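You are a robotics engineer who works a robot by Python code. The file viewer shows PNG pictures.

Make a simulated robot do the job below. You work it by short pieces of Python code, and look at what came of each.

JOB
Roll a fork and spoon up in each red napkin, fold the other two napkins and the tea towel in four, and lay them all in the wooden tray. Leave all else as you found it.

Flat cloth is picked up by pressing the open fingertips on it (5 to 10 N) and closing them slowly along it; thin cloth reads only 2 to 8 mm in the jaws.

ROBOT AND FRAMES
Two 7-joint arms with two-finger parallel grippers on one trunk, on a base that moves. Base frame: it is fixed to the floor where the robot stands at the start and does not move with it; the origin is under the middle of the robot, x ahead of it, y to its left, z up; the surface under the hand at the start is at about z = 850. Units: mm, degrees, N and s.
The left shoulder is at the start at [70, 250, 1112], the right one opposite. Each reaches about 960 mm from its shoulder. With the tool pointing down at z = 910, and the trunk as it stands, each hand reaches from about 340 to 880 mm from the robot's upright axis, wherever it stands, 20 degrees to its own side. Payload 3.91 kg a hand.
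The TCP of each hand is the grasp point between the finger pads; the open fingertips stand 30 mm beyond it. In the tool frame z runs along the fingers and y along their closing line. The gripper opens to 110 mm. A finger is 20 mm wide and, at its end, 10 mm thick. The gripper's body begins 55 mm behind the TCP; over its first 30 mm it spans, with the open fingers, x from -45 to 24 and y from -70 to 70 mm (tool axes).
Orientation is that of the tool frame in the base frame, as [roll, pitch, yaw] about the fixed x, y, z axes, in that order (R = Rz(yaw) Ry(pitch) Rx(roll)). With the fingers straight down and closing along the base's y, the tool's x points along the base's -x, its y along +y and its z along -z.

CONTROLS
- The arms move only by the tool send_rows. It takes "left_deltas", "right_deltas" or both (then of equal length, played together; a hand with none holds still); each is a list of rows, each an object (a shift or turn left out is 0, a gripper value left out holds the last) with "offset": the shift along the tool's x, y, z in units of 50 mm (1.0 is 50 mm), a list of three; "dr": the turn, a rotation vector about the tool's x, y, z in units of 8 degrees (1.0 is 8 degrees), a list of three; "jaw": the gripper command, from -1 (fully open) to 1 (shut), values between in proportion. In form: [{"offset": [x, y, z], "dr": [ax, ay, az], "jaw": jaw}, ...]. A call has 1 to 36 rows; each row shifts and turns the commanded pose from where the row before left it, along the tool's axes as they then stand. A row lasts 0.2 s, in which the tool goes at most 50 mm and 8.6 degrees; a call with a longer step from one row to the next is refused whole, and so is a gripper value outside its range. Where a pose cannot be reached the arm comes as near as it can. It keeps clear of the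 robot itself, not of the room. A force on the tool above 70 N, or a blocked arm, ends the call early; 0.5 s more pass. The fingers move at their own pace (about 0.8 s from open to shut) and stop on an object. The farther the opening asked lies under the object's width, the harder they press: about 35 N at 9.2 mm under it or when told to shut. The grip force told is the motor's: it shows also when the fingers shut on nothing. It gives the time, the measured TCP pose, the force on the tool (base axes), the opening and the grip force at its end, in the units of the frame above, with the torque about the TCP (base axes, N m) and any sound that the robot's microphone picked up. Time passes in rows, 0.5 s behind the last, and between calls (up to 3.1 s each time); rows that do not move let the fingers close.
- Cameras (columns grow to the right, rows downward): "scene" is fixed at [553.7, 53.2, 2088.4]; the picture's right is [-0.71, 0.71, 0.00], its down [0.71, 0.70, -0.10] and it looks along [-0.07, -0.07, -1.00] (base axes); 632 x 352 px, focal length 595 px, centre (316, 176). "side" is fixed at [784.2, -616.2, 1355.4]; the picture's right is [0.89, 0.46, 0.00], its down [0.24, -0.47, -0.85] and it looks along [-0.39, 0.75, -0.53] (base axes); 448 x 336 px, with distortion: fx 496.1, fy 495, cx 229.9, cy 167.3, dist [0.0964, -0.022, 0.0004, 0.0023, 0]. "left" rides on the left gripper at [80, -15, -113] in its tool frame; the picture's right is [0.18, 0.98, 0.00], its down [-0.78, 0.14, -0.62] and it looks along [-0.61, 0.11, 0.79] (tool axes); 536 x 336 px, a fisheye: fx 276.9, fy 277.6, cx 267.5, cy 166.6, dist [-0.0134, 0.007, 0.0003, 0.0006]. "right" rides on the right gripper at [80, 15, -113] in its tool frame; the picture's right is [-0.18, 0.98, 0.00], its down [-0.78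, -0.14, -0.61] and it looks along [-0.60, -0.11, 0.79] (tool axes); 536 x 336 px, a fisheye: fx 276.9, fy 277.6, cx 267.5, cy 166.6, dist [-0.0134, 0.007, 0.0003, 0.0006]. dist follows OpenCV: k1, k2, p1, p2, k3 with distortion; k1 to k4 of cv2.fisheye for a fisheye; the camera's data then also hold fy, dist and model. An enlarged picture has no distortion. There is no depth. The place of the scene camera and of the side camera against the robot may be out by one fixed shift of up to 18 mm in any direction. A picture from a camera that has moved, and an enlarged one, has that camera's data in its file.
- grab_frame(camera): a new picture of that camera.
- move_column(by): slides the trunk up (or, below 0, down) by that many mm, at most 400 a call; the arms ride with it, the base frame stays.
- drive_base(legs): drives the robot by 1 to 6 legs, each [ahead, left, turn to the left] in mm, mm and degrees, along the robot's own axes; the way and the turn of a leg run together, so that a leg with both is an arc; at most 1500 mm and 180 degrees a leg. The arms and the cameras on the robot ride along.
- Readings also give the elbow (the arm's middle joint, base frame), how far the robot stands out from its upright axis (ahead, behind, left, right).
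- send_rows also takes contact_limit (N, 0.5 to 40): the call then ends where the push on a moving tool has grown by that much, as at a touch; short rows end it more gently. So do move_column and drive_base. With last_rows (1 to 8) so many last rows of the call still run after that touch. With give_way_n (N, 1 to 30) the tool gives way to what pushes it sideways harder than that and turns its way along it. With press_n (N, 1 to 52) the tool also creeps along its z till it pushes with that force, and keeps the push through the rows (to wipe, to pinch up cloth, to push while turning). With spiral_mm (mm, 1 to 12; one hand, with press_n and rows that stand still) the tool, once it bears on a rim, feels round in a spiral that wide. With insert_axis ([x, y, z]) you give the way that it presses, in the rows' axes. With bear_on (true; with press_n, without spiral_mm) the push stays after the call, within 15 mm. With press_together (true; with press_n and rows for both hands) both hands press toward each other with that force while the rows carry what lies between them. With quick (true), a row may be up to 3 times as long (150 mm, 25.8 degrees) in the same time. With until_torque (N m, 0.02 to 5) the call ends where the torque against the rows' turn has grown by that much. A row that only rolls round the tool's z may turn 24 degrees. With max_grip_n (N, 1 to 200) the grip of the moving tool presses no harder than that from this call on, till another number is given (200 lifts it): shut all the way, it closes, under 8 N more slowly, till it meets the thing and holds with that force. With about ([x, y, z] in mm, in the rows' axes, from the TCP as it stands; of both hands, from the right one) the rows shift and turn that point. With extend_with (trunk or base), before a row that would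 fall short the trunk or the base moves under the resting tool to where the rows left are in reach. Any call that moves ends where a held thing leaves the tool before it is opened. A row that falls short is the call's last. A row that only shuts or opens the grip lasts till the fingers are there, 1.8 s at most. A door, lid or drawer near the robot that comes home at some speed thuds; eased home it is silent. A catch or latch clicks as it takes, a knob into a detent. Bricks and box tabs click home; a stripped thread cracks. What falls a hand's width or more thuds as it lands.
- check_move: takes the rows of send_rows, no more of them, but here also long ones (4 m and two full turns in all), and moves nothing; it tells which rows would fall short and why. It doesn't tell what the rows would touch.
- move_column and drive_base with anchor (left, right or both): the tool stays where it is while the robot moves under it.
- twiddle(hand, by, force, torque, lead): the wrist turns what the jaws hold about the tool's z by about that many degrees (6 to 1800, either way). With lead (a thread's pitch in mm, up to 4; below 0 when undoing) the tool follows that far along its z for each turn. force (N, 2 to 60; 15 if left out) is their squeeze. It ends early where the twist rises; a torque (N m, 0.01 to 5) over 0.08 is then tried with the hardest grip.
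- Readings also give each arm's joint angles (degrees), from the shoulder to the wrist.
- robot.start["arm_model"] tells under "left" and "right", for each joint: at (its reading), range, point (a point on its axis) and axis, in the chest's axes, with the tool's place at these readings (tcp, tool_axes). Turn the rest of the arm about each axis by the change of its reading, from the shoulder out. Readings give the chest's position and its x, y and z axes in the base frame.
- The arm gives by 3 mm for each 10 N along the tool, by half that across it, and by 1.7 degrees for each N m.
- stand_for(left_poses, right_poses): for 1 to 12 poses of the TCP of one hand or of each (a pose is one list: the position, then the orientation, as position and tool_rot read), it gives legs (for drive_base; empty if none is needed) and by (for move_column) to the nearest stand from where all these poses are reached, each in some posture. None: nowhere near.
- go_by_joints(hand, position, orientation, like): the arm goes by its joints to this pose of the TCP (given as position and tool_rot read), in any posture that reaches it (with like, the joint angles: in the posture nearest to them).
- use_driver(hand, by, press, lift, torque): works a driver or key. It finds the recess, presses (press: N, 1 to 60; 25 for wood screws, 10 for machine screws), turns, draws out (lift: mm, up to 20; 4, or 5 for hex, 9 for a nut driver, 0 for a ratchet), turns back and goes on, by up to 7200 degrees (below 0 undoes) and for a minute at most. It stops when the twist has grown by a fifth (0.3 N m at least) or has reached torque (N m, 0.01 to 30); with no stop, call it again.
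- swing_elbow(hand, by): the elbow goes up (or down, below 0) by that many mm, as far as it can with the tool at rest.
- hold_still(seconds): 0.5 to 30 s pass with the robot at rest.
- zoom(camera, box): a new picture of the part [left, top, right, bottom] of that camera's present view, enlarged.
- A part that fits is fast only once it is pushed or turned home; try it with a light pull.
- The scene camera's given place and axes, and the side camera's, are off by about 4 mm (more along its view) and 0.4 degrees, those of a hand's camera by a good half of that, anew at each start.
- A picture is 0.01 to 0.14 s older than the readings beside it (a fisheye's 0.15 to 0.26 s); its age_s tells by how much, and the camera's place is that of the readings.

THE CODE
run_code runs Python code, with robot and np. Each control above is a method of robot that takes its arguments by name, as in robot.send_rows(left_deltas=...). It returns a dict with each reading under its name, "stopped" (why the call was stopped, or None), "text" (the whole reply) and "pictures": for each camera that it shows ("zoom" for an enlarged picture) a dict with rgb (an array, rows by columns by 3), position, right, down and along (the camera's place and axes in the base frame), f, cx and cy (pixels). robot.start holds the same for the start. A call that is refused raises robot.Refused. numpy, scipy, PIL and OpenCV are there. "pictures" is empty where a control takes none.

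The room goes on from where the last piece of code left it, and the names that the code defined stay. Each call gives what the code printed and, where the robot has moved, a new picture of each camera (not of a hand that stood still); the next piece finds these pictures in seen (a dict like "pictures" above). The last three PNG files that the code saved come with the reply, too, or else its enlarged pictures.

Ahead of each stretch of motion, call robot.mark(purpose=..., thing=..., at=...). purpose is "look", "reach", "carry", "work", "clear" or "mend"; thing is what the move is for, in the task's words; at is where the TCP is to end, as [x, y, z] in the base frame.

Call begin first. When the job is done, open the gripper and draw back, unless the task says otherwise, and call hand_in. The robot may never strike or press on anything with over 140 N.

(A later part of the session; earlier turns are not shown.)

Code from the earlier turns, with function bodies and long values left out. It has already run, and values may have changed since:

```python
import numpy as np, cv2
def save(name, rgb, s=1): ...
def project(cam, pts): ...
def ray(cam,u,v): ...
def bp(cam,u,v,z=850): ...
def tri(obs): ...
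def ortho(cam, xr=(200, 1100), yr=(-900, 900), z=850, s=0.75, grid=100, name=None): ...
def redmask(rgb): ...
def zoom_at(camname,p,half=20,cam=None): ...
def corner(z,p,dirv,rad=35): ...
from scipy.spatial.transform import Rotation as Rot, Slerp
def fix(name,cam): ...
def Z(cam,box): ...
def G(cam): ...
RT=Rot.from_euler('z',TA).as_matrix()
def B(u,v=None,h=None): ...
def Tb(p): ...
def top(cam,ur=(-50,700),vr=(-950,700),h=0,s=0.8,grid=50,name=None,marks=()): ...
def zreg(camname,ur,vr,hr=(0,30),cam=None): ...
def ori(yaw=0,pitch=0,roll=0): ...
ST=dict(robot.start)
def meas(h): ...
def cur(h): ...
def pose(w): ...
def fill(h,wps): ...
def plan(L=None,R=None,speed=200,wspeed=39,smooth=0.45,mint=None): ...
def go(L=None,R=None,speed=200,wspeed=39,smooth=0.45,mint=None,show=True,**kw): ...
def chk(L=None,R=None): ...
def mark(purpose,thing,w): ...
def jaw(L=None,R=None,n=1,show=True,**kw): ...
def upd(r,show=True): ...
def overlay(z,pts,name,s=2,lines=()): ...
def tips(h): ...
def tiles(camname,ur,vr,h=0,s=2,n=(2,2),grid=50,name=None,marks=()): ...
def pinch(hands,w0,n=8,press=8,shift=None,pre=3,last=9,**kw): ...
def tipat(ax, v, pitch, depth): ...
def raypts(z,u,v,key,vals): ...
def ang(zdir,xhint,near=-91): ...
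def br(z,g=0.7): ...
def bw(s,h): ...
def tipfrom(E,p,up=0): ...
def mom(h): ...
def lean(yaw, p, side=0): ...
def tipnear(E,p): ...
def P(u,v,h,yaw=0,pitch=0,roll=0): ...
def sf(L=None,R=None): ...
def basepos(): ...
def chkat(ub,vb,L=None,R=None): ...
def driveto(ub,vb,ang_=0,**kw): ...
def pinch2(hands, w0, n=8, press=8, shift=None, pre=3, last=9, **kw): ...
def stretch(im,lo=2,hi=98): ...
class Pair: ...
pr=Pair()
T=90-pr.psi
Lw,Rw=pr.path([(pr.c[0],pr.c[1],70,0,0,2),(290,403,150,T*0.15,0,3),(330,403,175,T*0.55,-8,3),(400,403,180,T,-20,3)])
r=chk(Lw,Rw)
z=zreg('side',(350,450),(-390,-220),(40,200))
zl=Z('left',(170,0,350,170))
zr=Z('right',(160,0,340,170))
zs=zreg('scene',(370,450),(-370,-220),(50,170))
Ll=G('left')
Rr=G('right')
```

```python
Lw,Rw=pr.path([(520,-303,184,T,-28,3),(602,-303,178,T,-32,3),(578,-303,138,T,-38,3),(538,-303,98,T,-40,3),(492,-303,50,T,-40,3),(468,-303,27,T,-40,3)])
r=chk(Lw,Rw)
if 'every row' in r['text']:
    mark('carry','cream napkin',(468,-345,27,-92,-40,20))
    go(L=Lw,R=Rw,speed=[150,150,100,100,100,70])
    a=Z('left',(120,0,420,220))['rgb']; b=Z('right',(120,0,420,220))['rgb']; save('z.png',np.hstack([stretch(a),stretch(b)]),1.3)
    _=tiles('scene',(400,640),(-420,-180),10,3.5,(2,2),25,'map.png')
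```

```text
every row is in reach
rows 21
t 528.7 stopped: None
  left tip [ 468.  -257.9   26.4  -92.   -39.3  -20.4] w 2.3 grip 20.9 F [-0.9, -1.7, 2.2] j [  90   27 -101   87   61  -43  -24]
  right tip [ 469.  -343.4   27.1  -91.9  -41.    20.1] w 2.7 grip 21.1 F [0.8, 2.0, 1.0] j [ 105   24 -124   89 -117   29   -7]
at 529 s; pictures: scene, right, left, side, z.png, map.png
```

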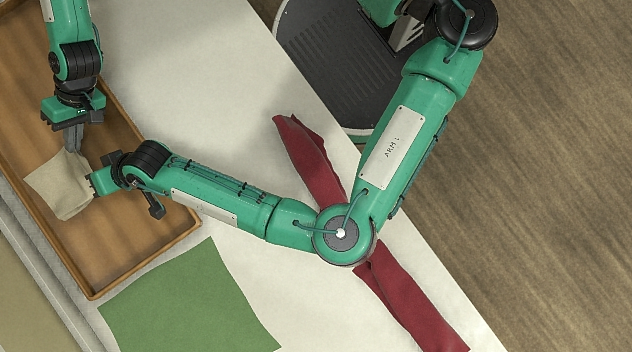

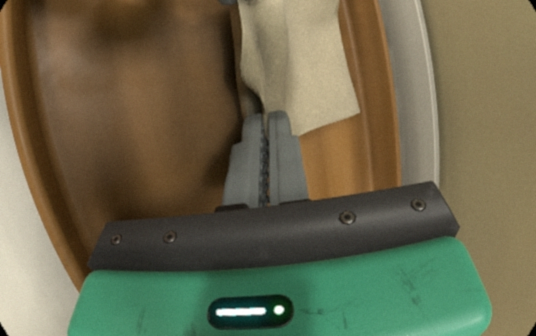

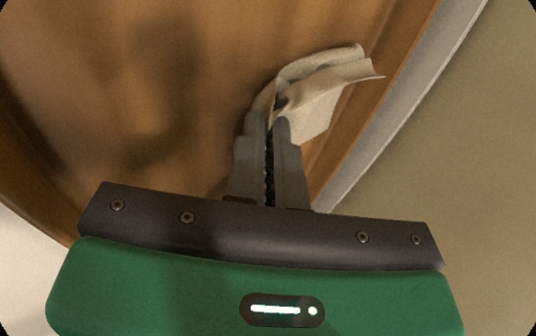

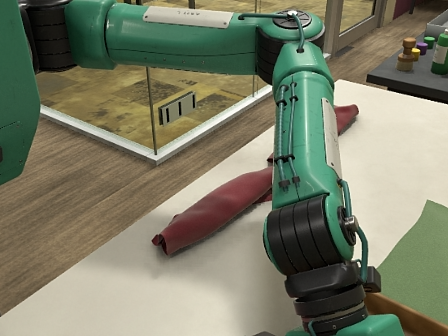

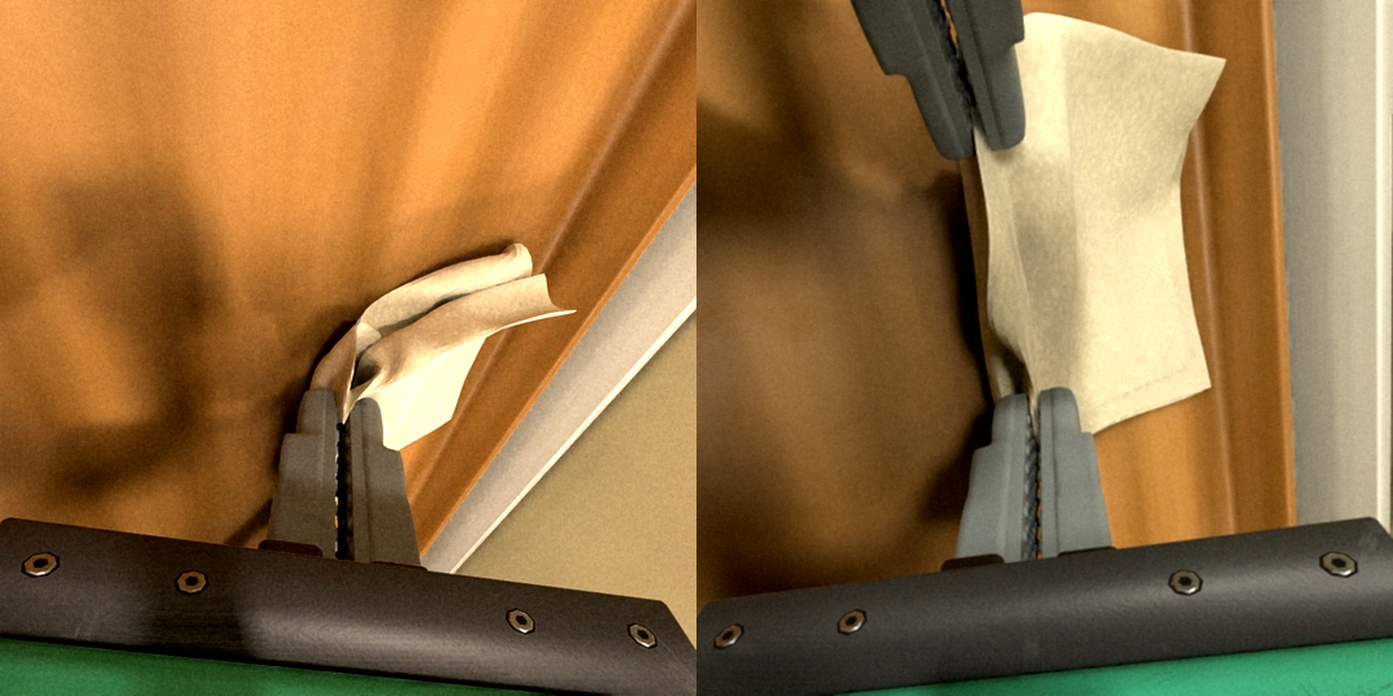

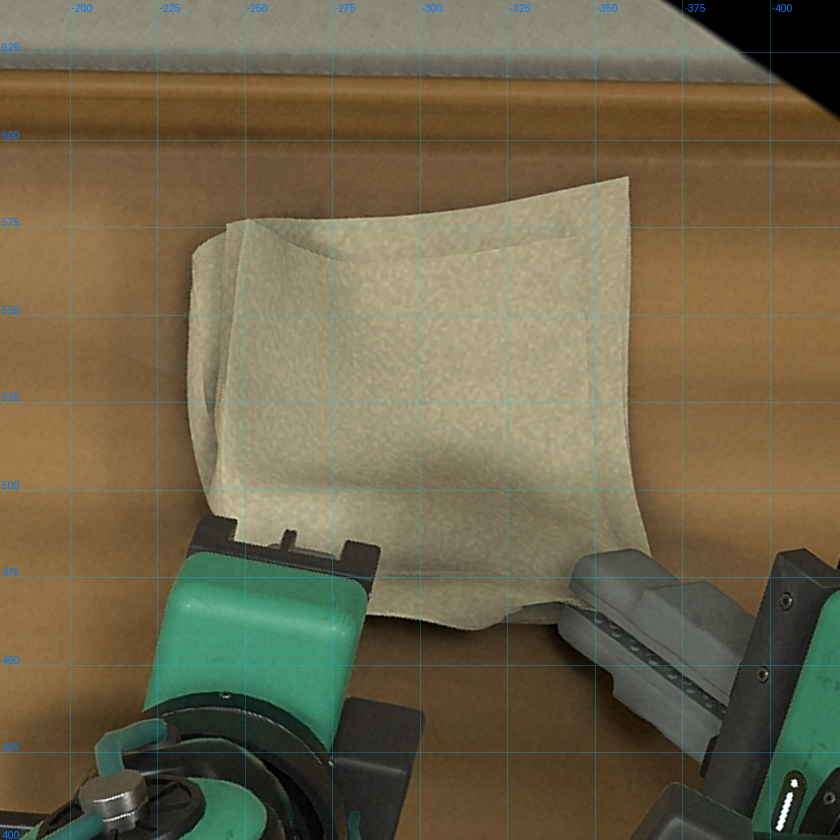

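```python
def body(w,open_=0):
    p,R=pose(np.array(w[:6],float)); return np.array([Tb(p+R@np.array([x,y,z])) for x in(-45,24) for y in(-70,70) for z in(-55,-85)])
for h in('left','right'):
    b=body(cur(h)); print(h,b[np.argsort(b[:,2])[:4]].round(0).tolist(), 'lowest tip',min(t[2] for t in tips(h)).round(1))
S=G('side'); C=G('scene')
zs=zreg('scene',(330,365),(-100,-50),(0,45)); save('z.png',zs['rgb'],1.5)
print(Tb(tri([(S,347,282),(C,202,226)])[0]))
```

```text
left [[370.0, -204.0, 37.0], [353.0, -268.0, 54.0], [352.0, -193.0, 59.0], [335.0, -258.0, 76.0]] lowest tip 16.8
right [[372.0, -413.0, 29.0], [358.0, -348.0, 49.0], [354.0, -423.0, 51.0], [340.0, -358.0, 70.0]] lowest tip 17.0
[344.4 -57.   30.1]
at 529 s; pictures: z.png
```

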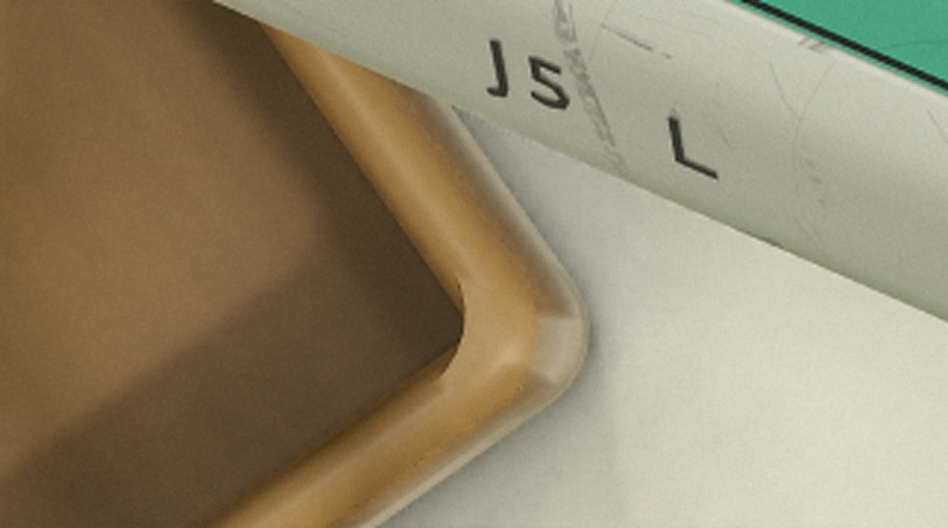

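```python
pts=[(462,-302,25,T,-35,3,dict(w=14)),(440,-302,26,T,-27,3,dict(w=14)),(425,-302,65,T,-24,12,dict(w=22)),(400,-302,150,T,-15,90,dict(w=40))]
Lw,Rw=pr.path(pts)
for a,b in zip(Lw,Rw):
    for x in(a,b):
        w=[x[k] for k in('u','v','h','yaw','pitch','roll')]; bb=body(w); print(bb[np.argmin(bb[:,2])].round(0),end=' ')
    print()
mark('clear','cream napkin',(400,-388,150,-92,-15,20))
go(L=Lw,R=Rw,speed=[50,60,120,170],mint=[0.5,0.3,0.2,0.2],smooth=0.25)
_=tiles('scene',(400,640),(-420,-180),12,3.5,(2,2),25,'map.png')
a=Z('left',(150,0,450,220))['rgb']; b=Z('right',(150,0,450,220))['rgb']; save('z.png',np.hstack([a,b]),1.3)
```

```text
[ 365. -204.   45.] [ 366. -414.   36.] 
[ 347. -204.   59.] [ 346. -414.   50.] 
[ 334. -200.  103.] [ 333. -418.   94.] 
[ 316. -161.  202.] [ 313. -457.  193.] 
rows 10
t 531.9 stopped: None
  left tip [ 399.7 -215.   150.9  -92.3  -14.   -20.3] w 41.0 grip 0.0 F [-0.4, 0.7, 1.6] j [101  31 -93  85 100 -69 -41]
  right tip [ 399.3 -388.2  149.5  -92.5  -16.3   19.6] w 40.4 grip 0.0 F [-0.7, -0.5, 0.6] j [ 115   32 -114   88  -68   56  -40]
at 532 s; pictures: scene, right, left, side, map.png, z.png
```

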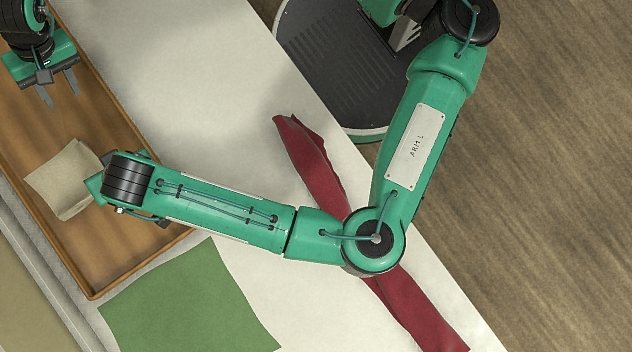

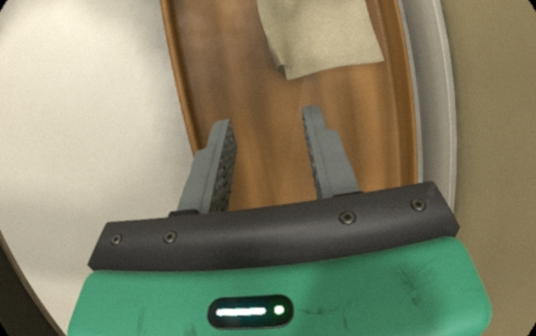

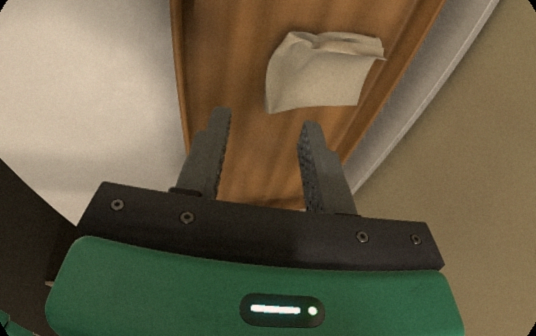

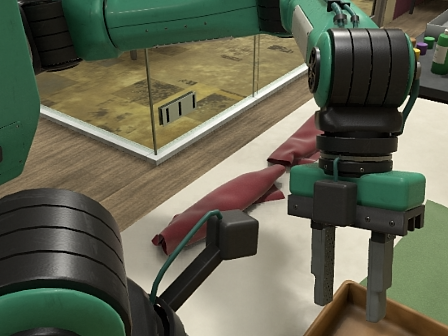

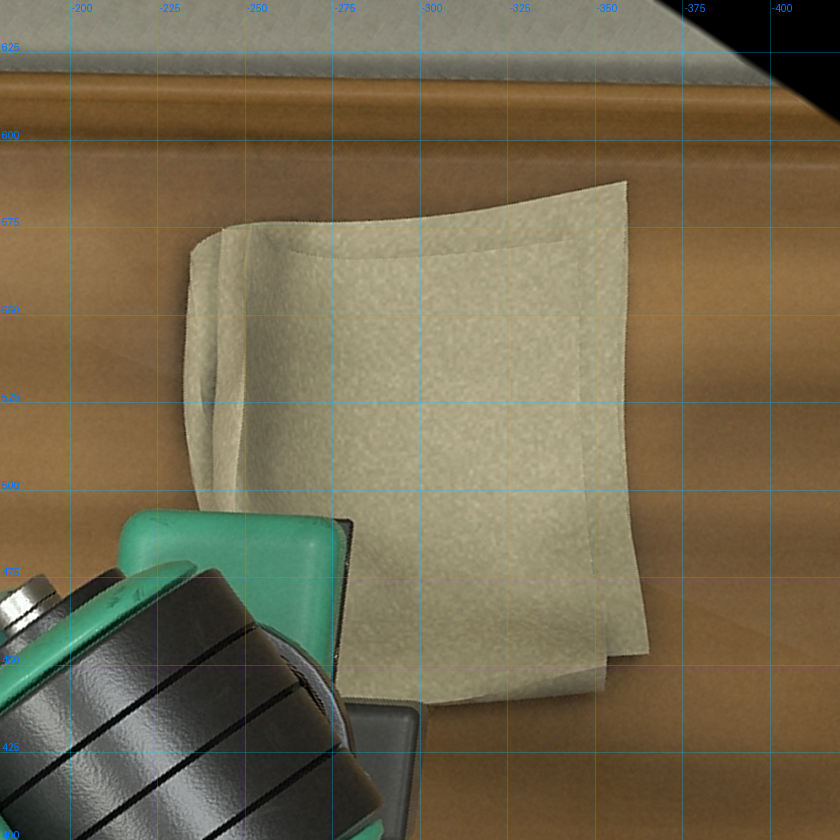

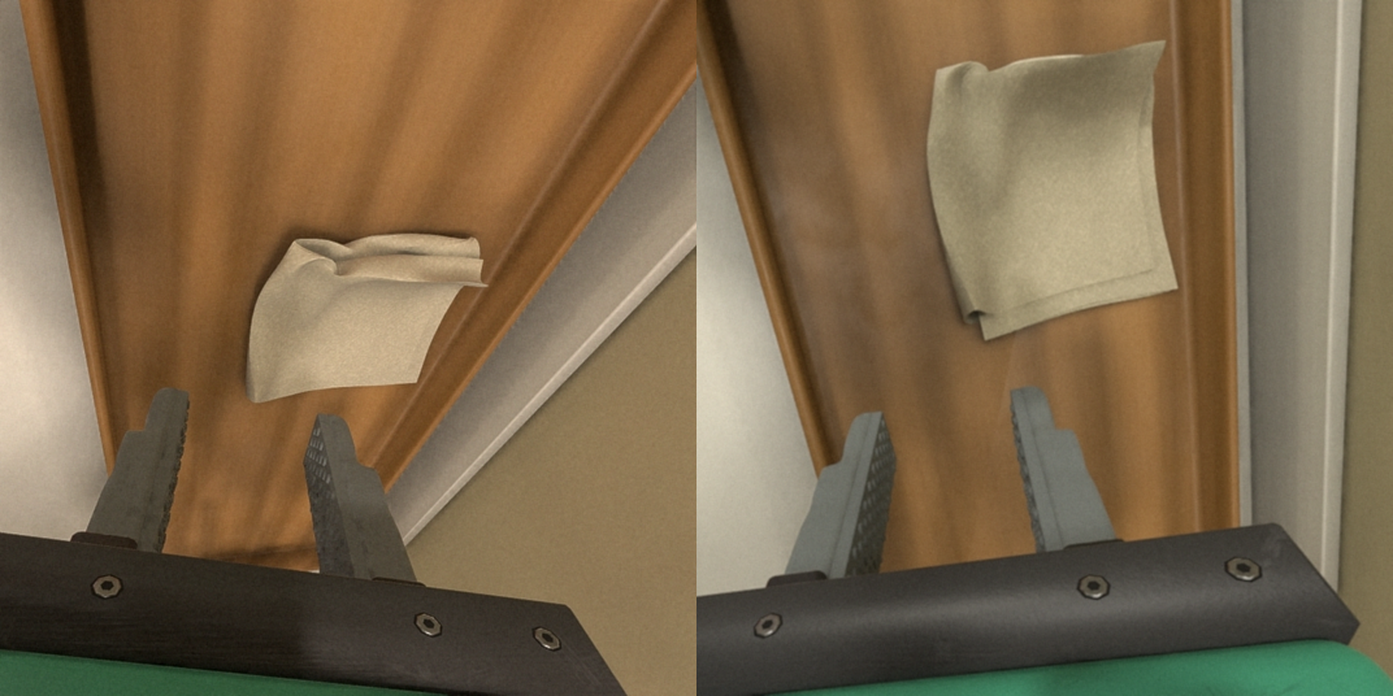

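```python
zl=Z('left',(150,0,450,220)); zr=Z('right',(150,0,450,220))
p,e=tri([(zl,487/1.3,286/1.3),(zr,(1166-697)/1.3,41/1.3)]); print('ridge corner',Tb(p).round(0),e)
p,e=tri([(zl,416/1.3,382/1.3),(zr,(1177-697)/1.3,290/1.3)]); print('open corner',Tb(p).round(0),e)
mark('reach','green napkin',(504,208,0,-93,0,0))
driveto(-300,87,0)
Lw=[dict(u=470,v=205,h=115,yaw=-93,pitch=-4,roll=-5,w=53),dict(u=504,v=207,h=65,pitch=0,roll=0)]
Rw=[dict(u=462,v=-28,h=115,yaw=-93,pitch=-4,roll=5,w=53),dict(u=490,v=-33,h=65,pitch=0,roll=0)]
r=chk(Lw,Rw)
if 'every row' in r['text']:
    go(L=Lw,R=Rw,speed=150)
    zl=G('left'); a=top(zl,(330,670),(80,300),0,2.5,25,marks=tips('left'))
    zr=G('right'); b=top(zr,(330,670),(-120,100),0,2.5,25,marks=tips('right'))
    save('t.png',np.hstack([a,b]))
```

```text
ridge corner [ 567. -243.   40.] [1.8321191648697632, 1.8321191648693078]
open corner [ 593. -363.    1.] [2.05081094820685, 2.0508109482069394]
t 534.7 stopped: None
  left tip [403.1 171.2 151.3 -92.  -14.1 -20.3] w 41.0 grip 0.0 F [-0.4, 1.2, 1.2] j [101  31 -92  85 100 -69 -41]
  right tip [403.8  -1.1 149.6 -92.1 -16.2  19.6] w 40.4 grip 0.0 F [-0.6, -0.4, 0.9] j [ 115   31 -114   88  -68   56  -40]
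base [-304.4   90.6    0.3]
every row is in reach
rows 8
t 537.4 stopped: None
  left tip [504.3 208.1  65.1 -93.1  -0.3  -0. ] w 51.0 grip 0.1 F [-0.7, 0.1, 0.1] j [ 95   7 -98  38  99 -88 -63]
  right tip [490.3 -33.7  65.4 -92.9   0.1   0.1] w 53.6 grip 0.1 F [-0.9, 0.1, 0.4] j [ 102   10 -118   46  -63   81  -56]
at 537 s; pictures: scene, right, left, side, t.png
```

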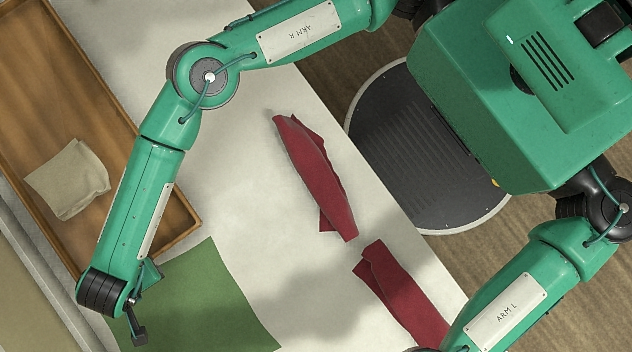

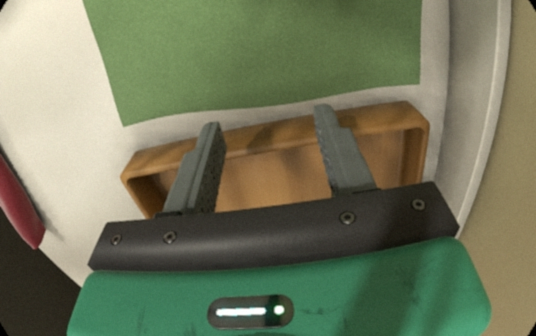

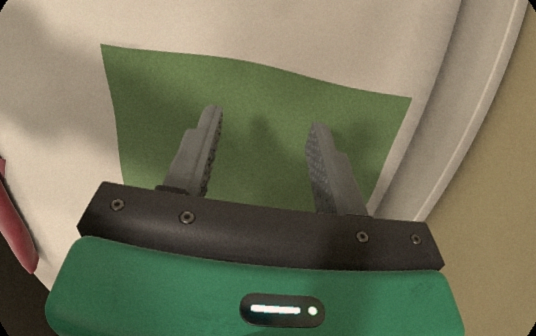

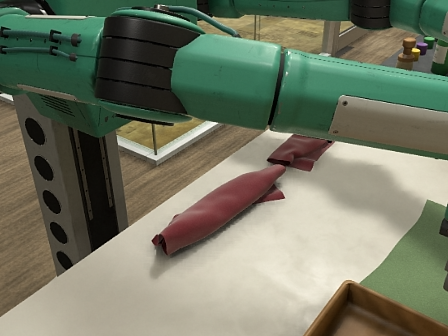

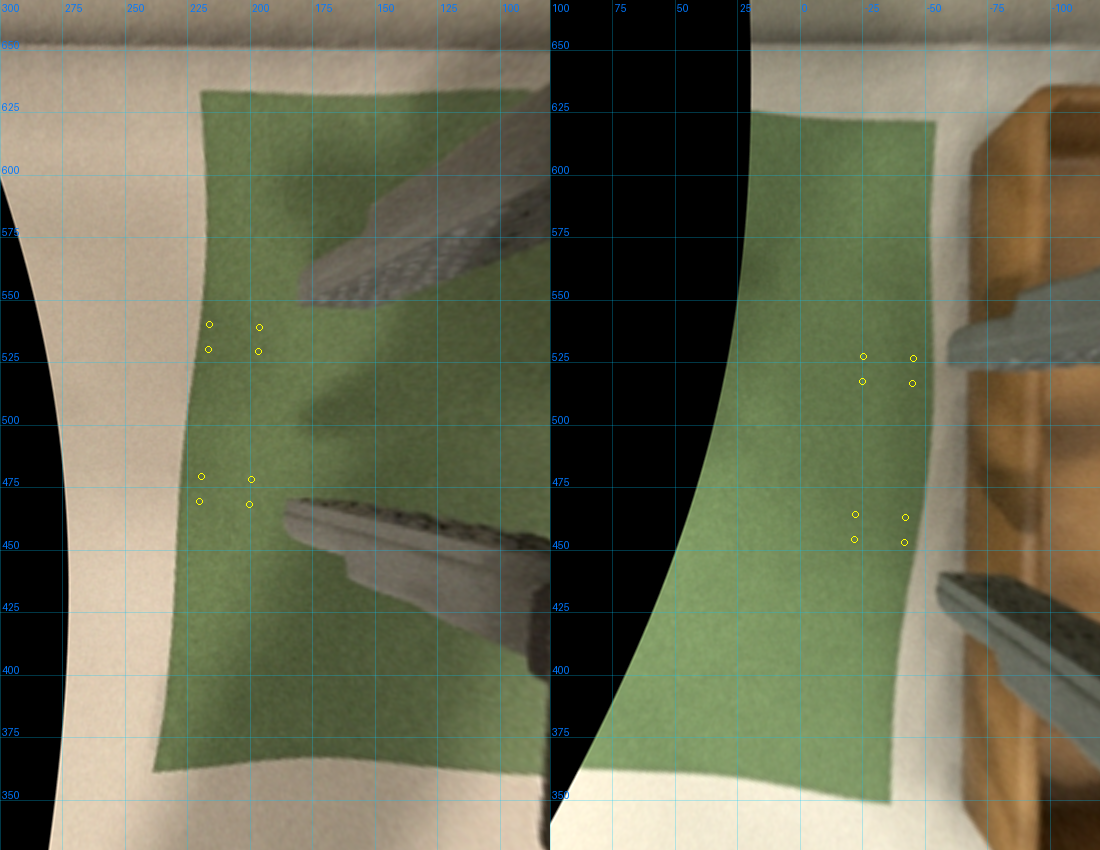

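```python
go(L=[dict(u=503.5,v=208,h=2,yaw=-94,w=53)],R=[dict(u=490.5,v=-32.5,h=1,yaw=-94,w=53)],speed=90,smooth=0.3,show=False)
pinch(['left','right'],53,n=5,press=8,pre=3,last=12,max_grip_n=25)
if min(ST['left_gripper_width'],ST['right_gripper_width'])>1 and min(ST['left_finger_force'],ST['right_finger_force'])>15:
    pr=Pair(); T=90-pr.psi; print(pr.psi,pr.d)
    mark('work','green napkin',(420,-15,145,-90,-28,0))
    Lw,Rw=pr.path([(494,92,90,T*0.4,-6,1),(472,102,146,T,-18,2),(420,105,143,T,-29,2)])
    go(L=Lw,R=Rw,speed=130)
a=Z('left',(120,0,420,220))['rgb']; b=Z('right',(120,0,420,220))['rgb']; save('z.png',np.hstack([a,b]),1.1)
```

```text
t 542.9 stopped: None
  left tip [502.5 206.5  -0.4 -94.   -0.2  -0.2] w 2.3 grip 21.4 F [-1.2, -2.1, 7.6] j [  90    7 -100   37   98  -83  -64]
  right tip [490.4 -31.7  -1.2 -94.   -0.1  -0. ] w 8.1 grip 20.8 F [-0.6, 2.7, 6.6] j [  98    9 -120   45  -64   75  -55]
87.07217013709209 238.45164666672102
rows 11
t 545.5 stopped: None
  left tip [420.  225.6 139.7 -91.2 -29.    0.1] w 2.3 grip 21.2 F [-0.4, -0.7, 1.0] j [ 107   31 -103   94   78  -72  -26]
  right tip [419.9 -16.  138.2 -91.3 -29.    0.2] w 2.2 grip 20.4 F [0.2, 1.1, 0.1] j [ 123   23 -126   93  -88   55  -19]
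at 546 s; pictures: scene, right, left, side, z.png
```

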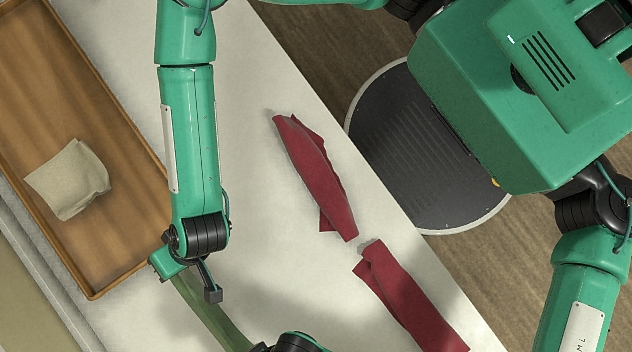

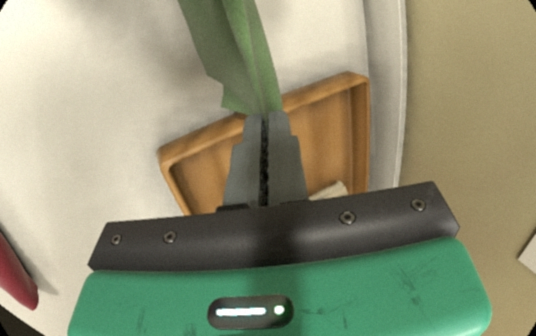

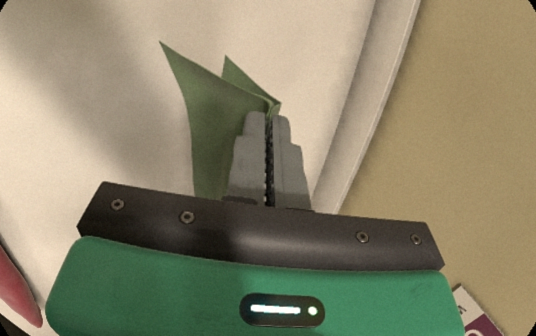

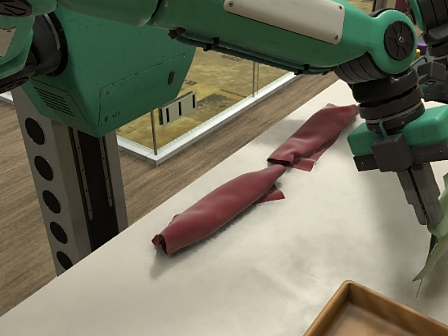

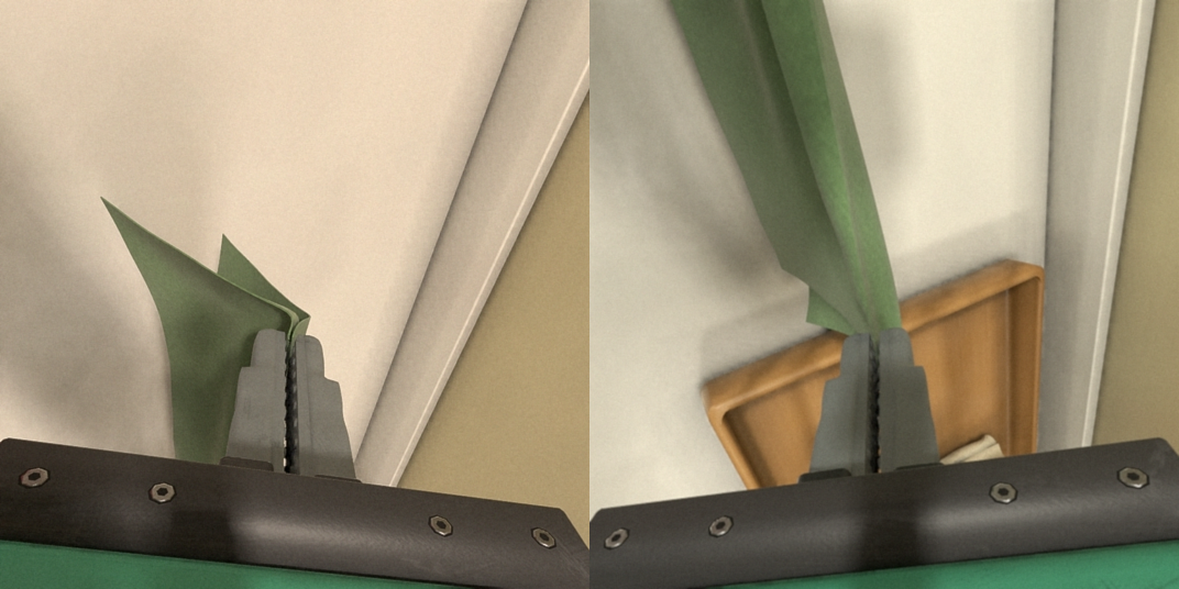

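```python
Lw,Rw=pr.path([(462,105,134,T,-42,3),(450,105,116,T,-44,3),(385,105,92,T,-42,3),(312,105,40,T,-38,3),(278,105,15,T,-35,3)])
r=chk(Lw,Rw)
go(L=Lw,R=Rw,speed=110)
zl=G('left'); a=top(zl,(220,450),(90,290),1,3,25,marks=tips('left'))
zr=G('right'); b=top(zr,(220,450),(-80,120),1,3,25,marks=tips('right'))
save('t.png',np.hstack([a,b]))
_=tiles('scene',(220,450),(-80,290),1,3,(2,2),25,'map.png')
z=zreg('side',(230,420),(-40,250),(0,30)); save('z1.png',z['rgb'],1.5)
```

```text
every row is in reach
rows 14
t 549.5 stopped: None
  left tip [277.5 225.5  14.4 -91.1 -35.1  -0.3] w 2.3 grip 21.6 F [-0.7, -1.2, 1.4] j [  99   38 -111  124   50  -72    4]
  right tip [278.6 -16.   14.8 -90.9 -35.   -0. ] w 2.2 grip 20.0 F [0.5, 1.3, 0.2] j [ 113   28 -128  122 -126   62   19]
at 550 s; pictures: scene, right, left, side, t.png, map.png, z1.png
```

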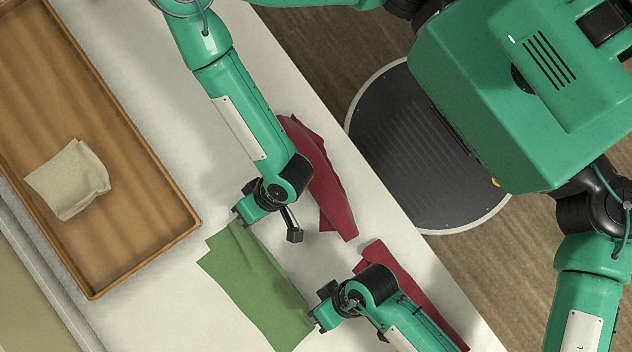

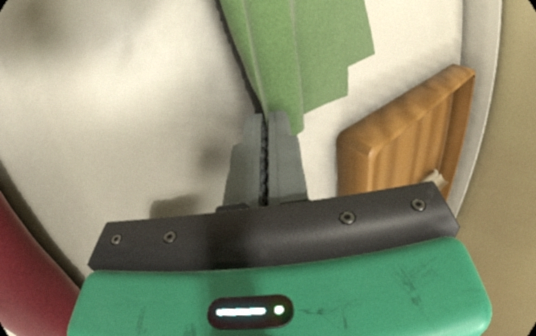

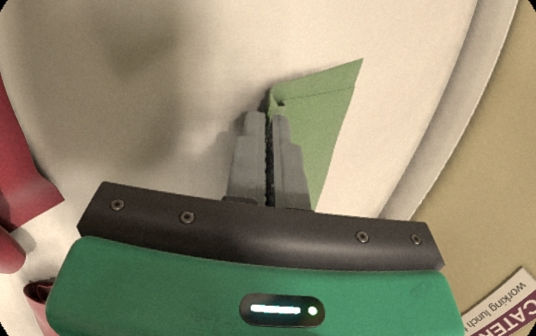

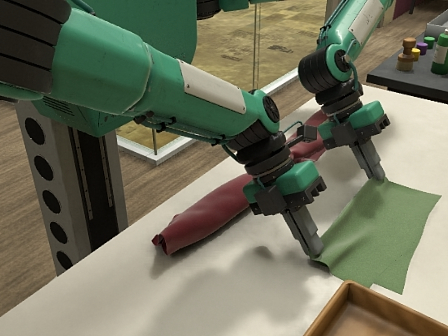

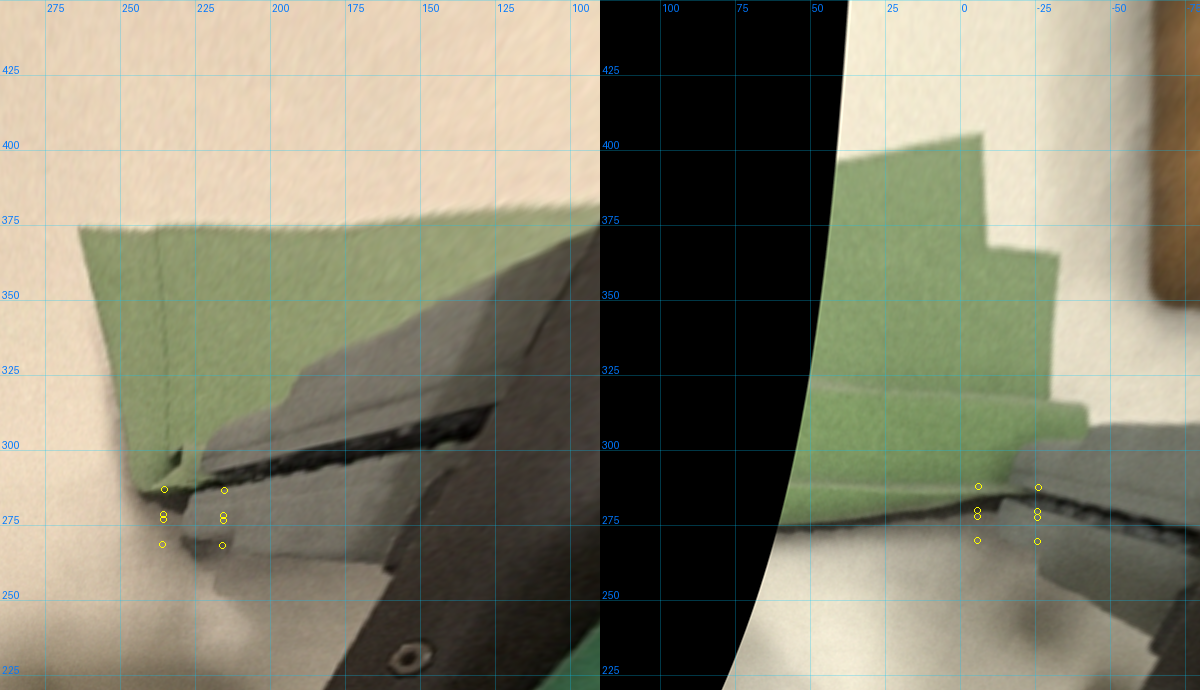

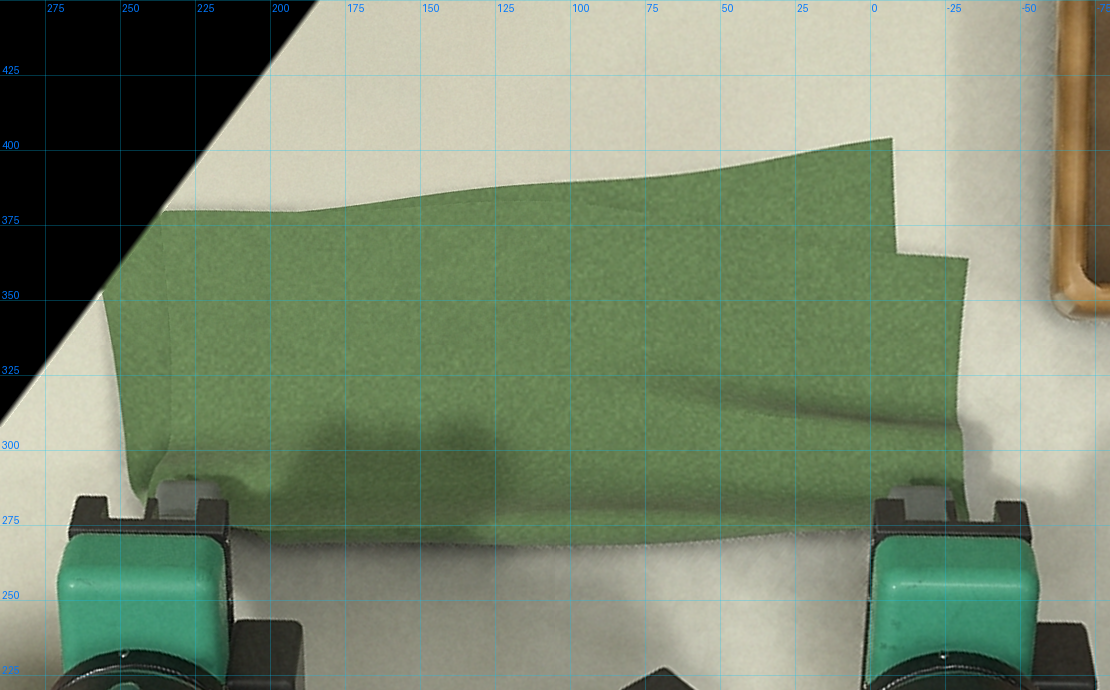

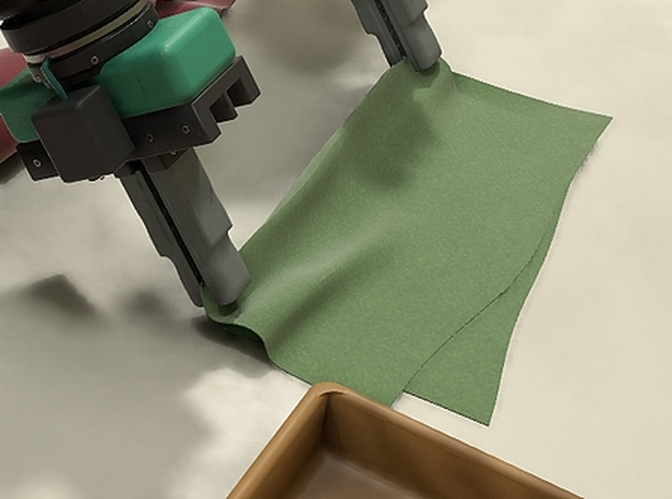

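```python
mark('mend','green napkin',(338,-18,2,-90,0,14))
go(R=[dict(w=18,h=17,du=-3),dict(u=255,h=52,w=26,pitch=-28),dict(u=315,v=-20,h=55,pitch=-6,roll=10,yaw=-90,w=40),dict(u=338,v=-19,h=24,pitch=0,roll=14)],speed=120,mint=[0.5,0.3,0.3,0.3],smooth=0.3)
zr=Z('right',(150,20,420,220)); b=top(zr,(230,430),(-70,70),1,4.5,25,'t.png',marks=tips('right'))
_=tiles('scene',(220,450),(-80,290),1,3,(2,2),25,'map.png',marks=tips('right'))
z=zreg('side',(230,420),(-40,150),(0,30)); save('z1.png',z['rgb'],1.5)
```

```text
rows 11
t 552.3 stopped: None
  left tip [277.5 225.5  14.8 -91.1 -35.1  -0.3] w 2.3 grip 21.3 F [-0.3, -0.1, 1.6] j [  99   38 -112  124   50  -72    4]
  right tip [337.3 -19.1  24.  -90.2  -0.   14. ] w 40.6 grip 0.0 F [-1.3, -0.2, 0.8] j [ 105   32 -116   91  -68   61  -38]
at 552 s; pictures: scene, right, side, t.png, map.png, z1.png
```

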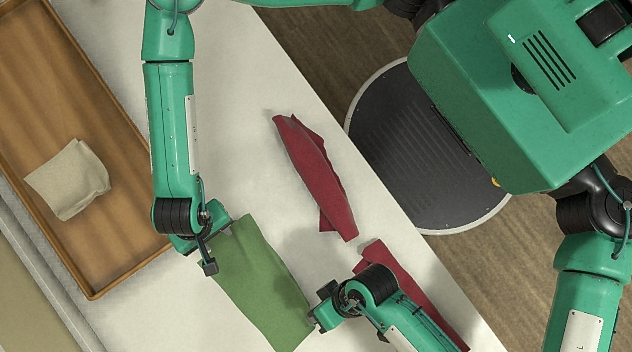

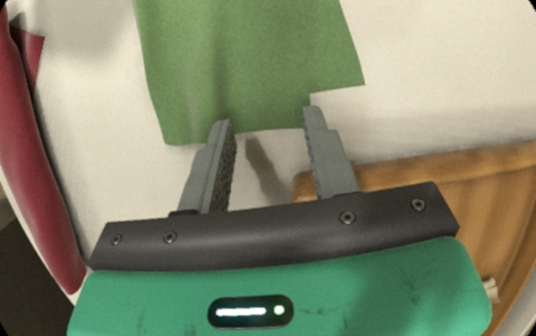

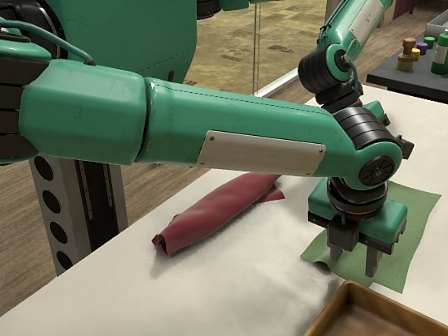

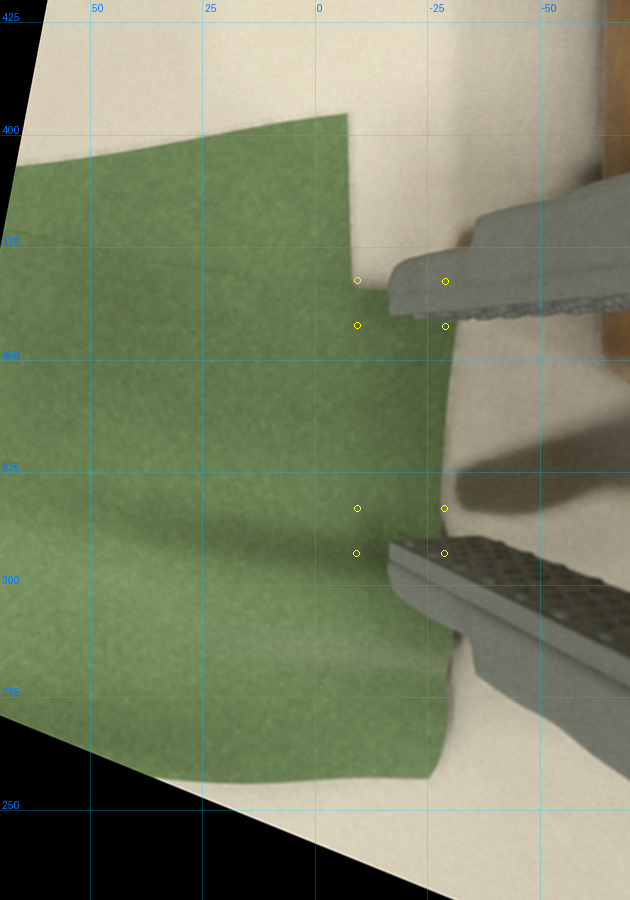

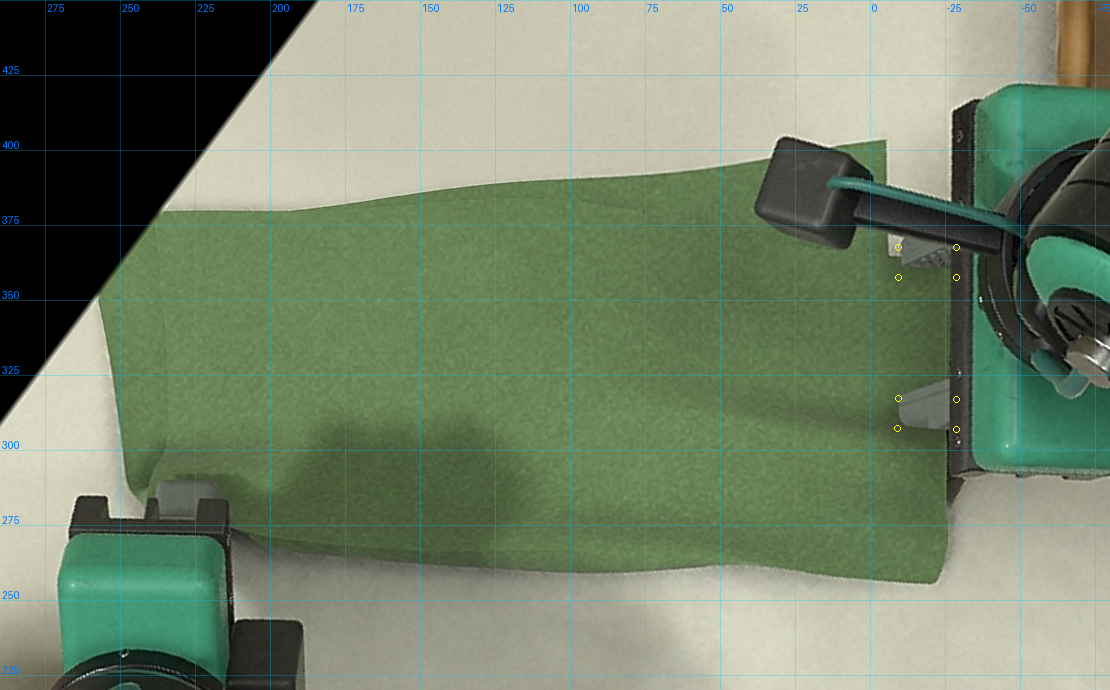

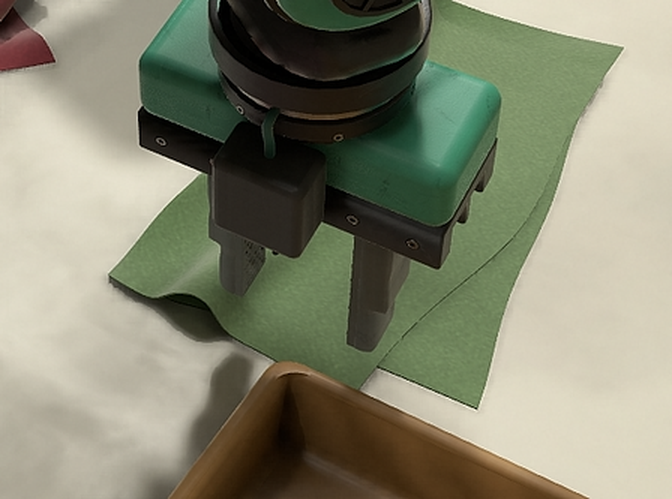

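```python
go(R=[dict(u=338,v=-14,h=3.5,w=42,pitch=0,yaw=-90,roll=14)],speed=60,smooth=0.25,show=False)
pinch(['right'],42,n=6,press=8,pre=3,last=10,shift={'right':(-14,0)},max_grip_n=25)
z=zreg('side',(230,420),(-40,150),(0,30)); save('z1.png',z['rgb'],1.5)
zr=Z('right',(150,20,420,220)); b=top(zr,(230,430),(-70,70),1,4.5,25,'t.png',marks=tips('right'))
```

```text
t 556.4 stopped: None
  left tip [277.5 225.6  14.8 -91.1 -35.1  -0.3] w 2.3 grip 21.0 F [-0.2, -0.1, 1.6] j [  99   38 -112  123   50  -72    4]
  right tip [325.6 -13.    0.9 -89.7  -0.1  13.8] w 2.1 grip 21.0 F [-1.1, -0.6, 7.3] j [ 104   32 -117   93  -71   59  -36]
at 556 s; pictures: scene, right, side, z1.png, t.png
```

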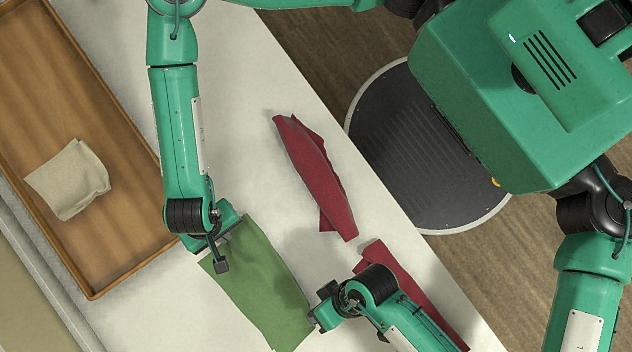

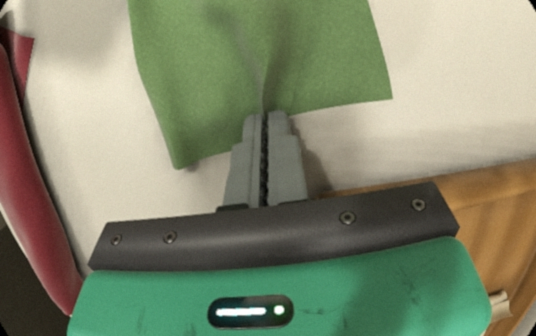

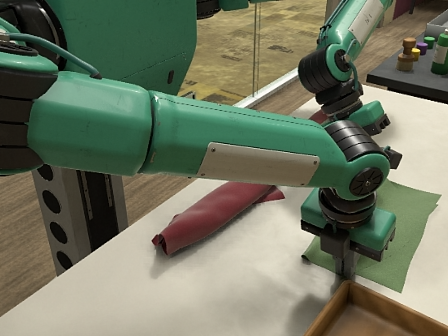

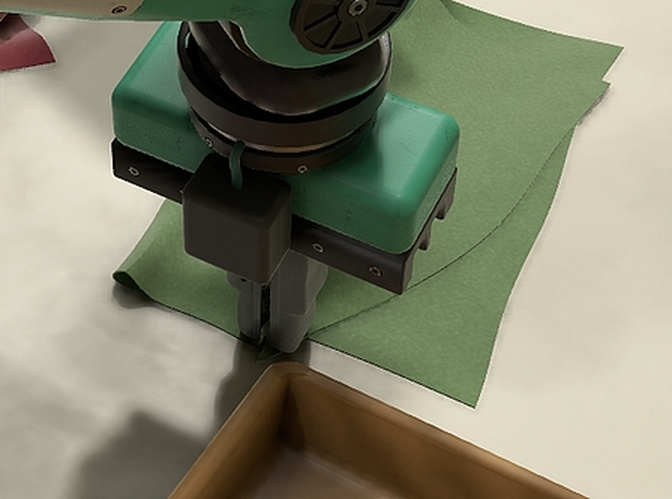

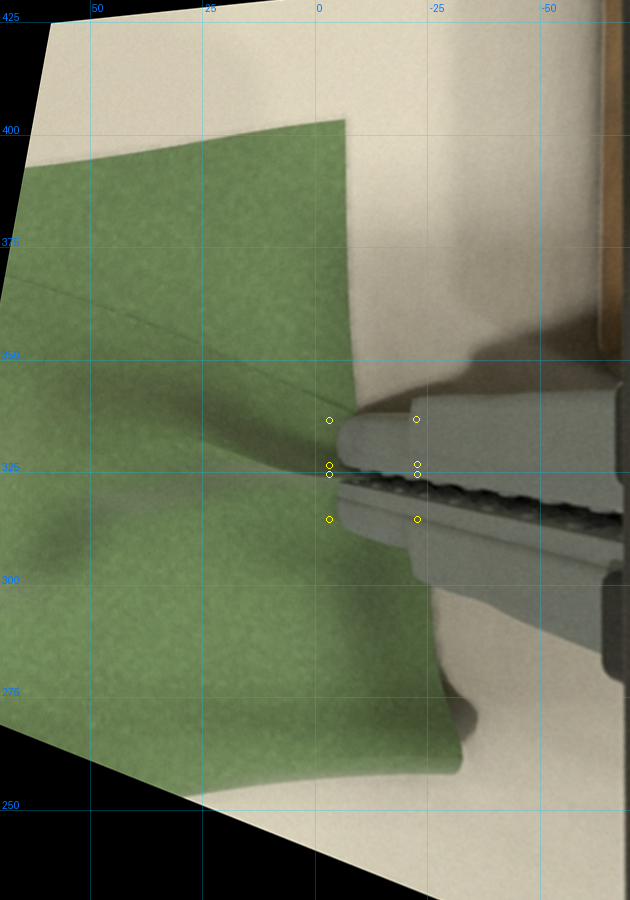

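```python
go(R=[dict(u=326,v=-8,h=32),dict(u=342,v=12,h=30),dict(u=351,v=11,h=6)],speed=70,smooth=0.3,show=False)
z=zreg('side',(230,420),(-40,250),(0,30)); save('z0.png',z['rgb'],1.3)
go(R=[dict(h=2.3),dict(u=371,w=42)],speed=35,mint=[0.2,0.9],smooth=0.15)
zr=Z('right',(150,20,420,220)); b=top(zr,(230,430),(-70,70),1,4.5,25,'t.png',marks=tips('right'))
_=tiles('scene',(220,450),(-80,290),1,3,(2,2),25,'map.png',marks=tips('right'))
```

```text
rows 7
t 560.0 stopped: None
  left tip [277.8 225.6  14.7 -91.1 -35.1  -0.3] w 2.3 grip 21.4 F [0.0, -0.1, 1.2] j [  99   38 -112  124   50  -72    4]
  right tip [371.2  11.2   2.3 -89.7   0.1  14.1] w 42.1 grip 0.0 F [-1.4, -0.1, 1.0] j [ 100   26 -113   82  -68   62  -41]
at 560 s; pictures: scene, right, side, z0.png, t.png, map.png
```

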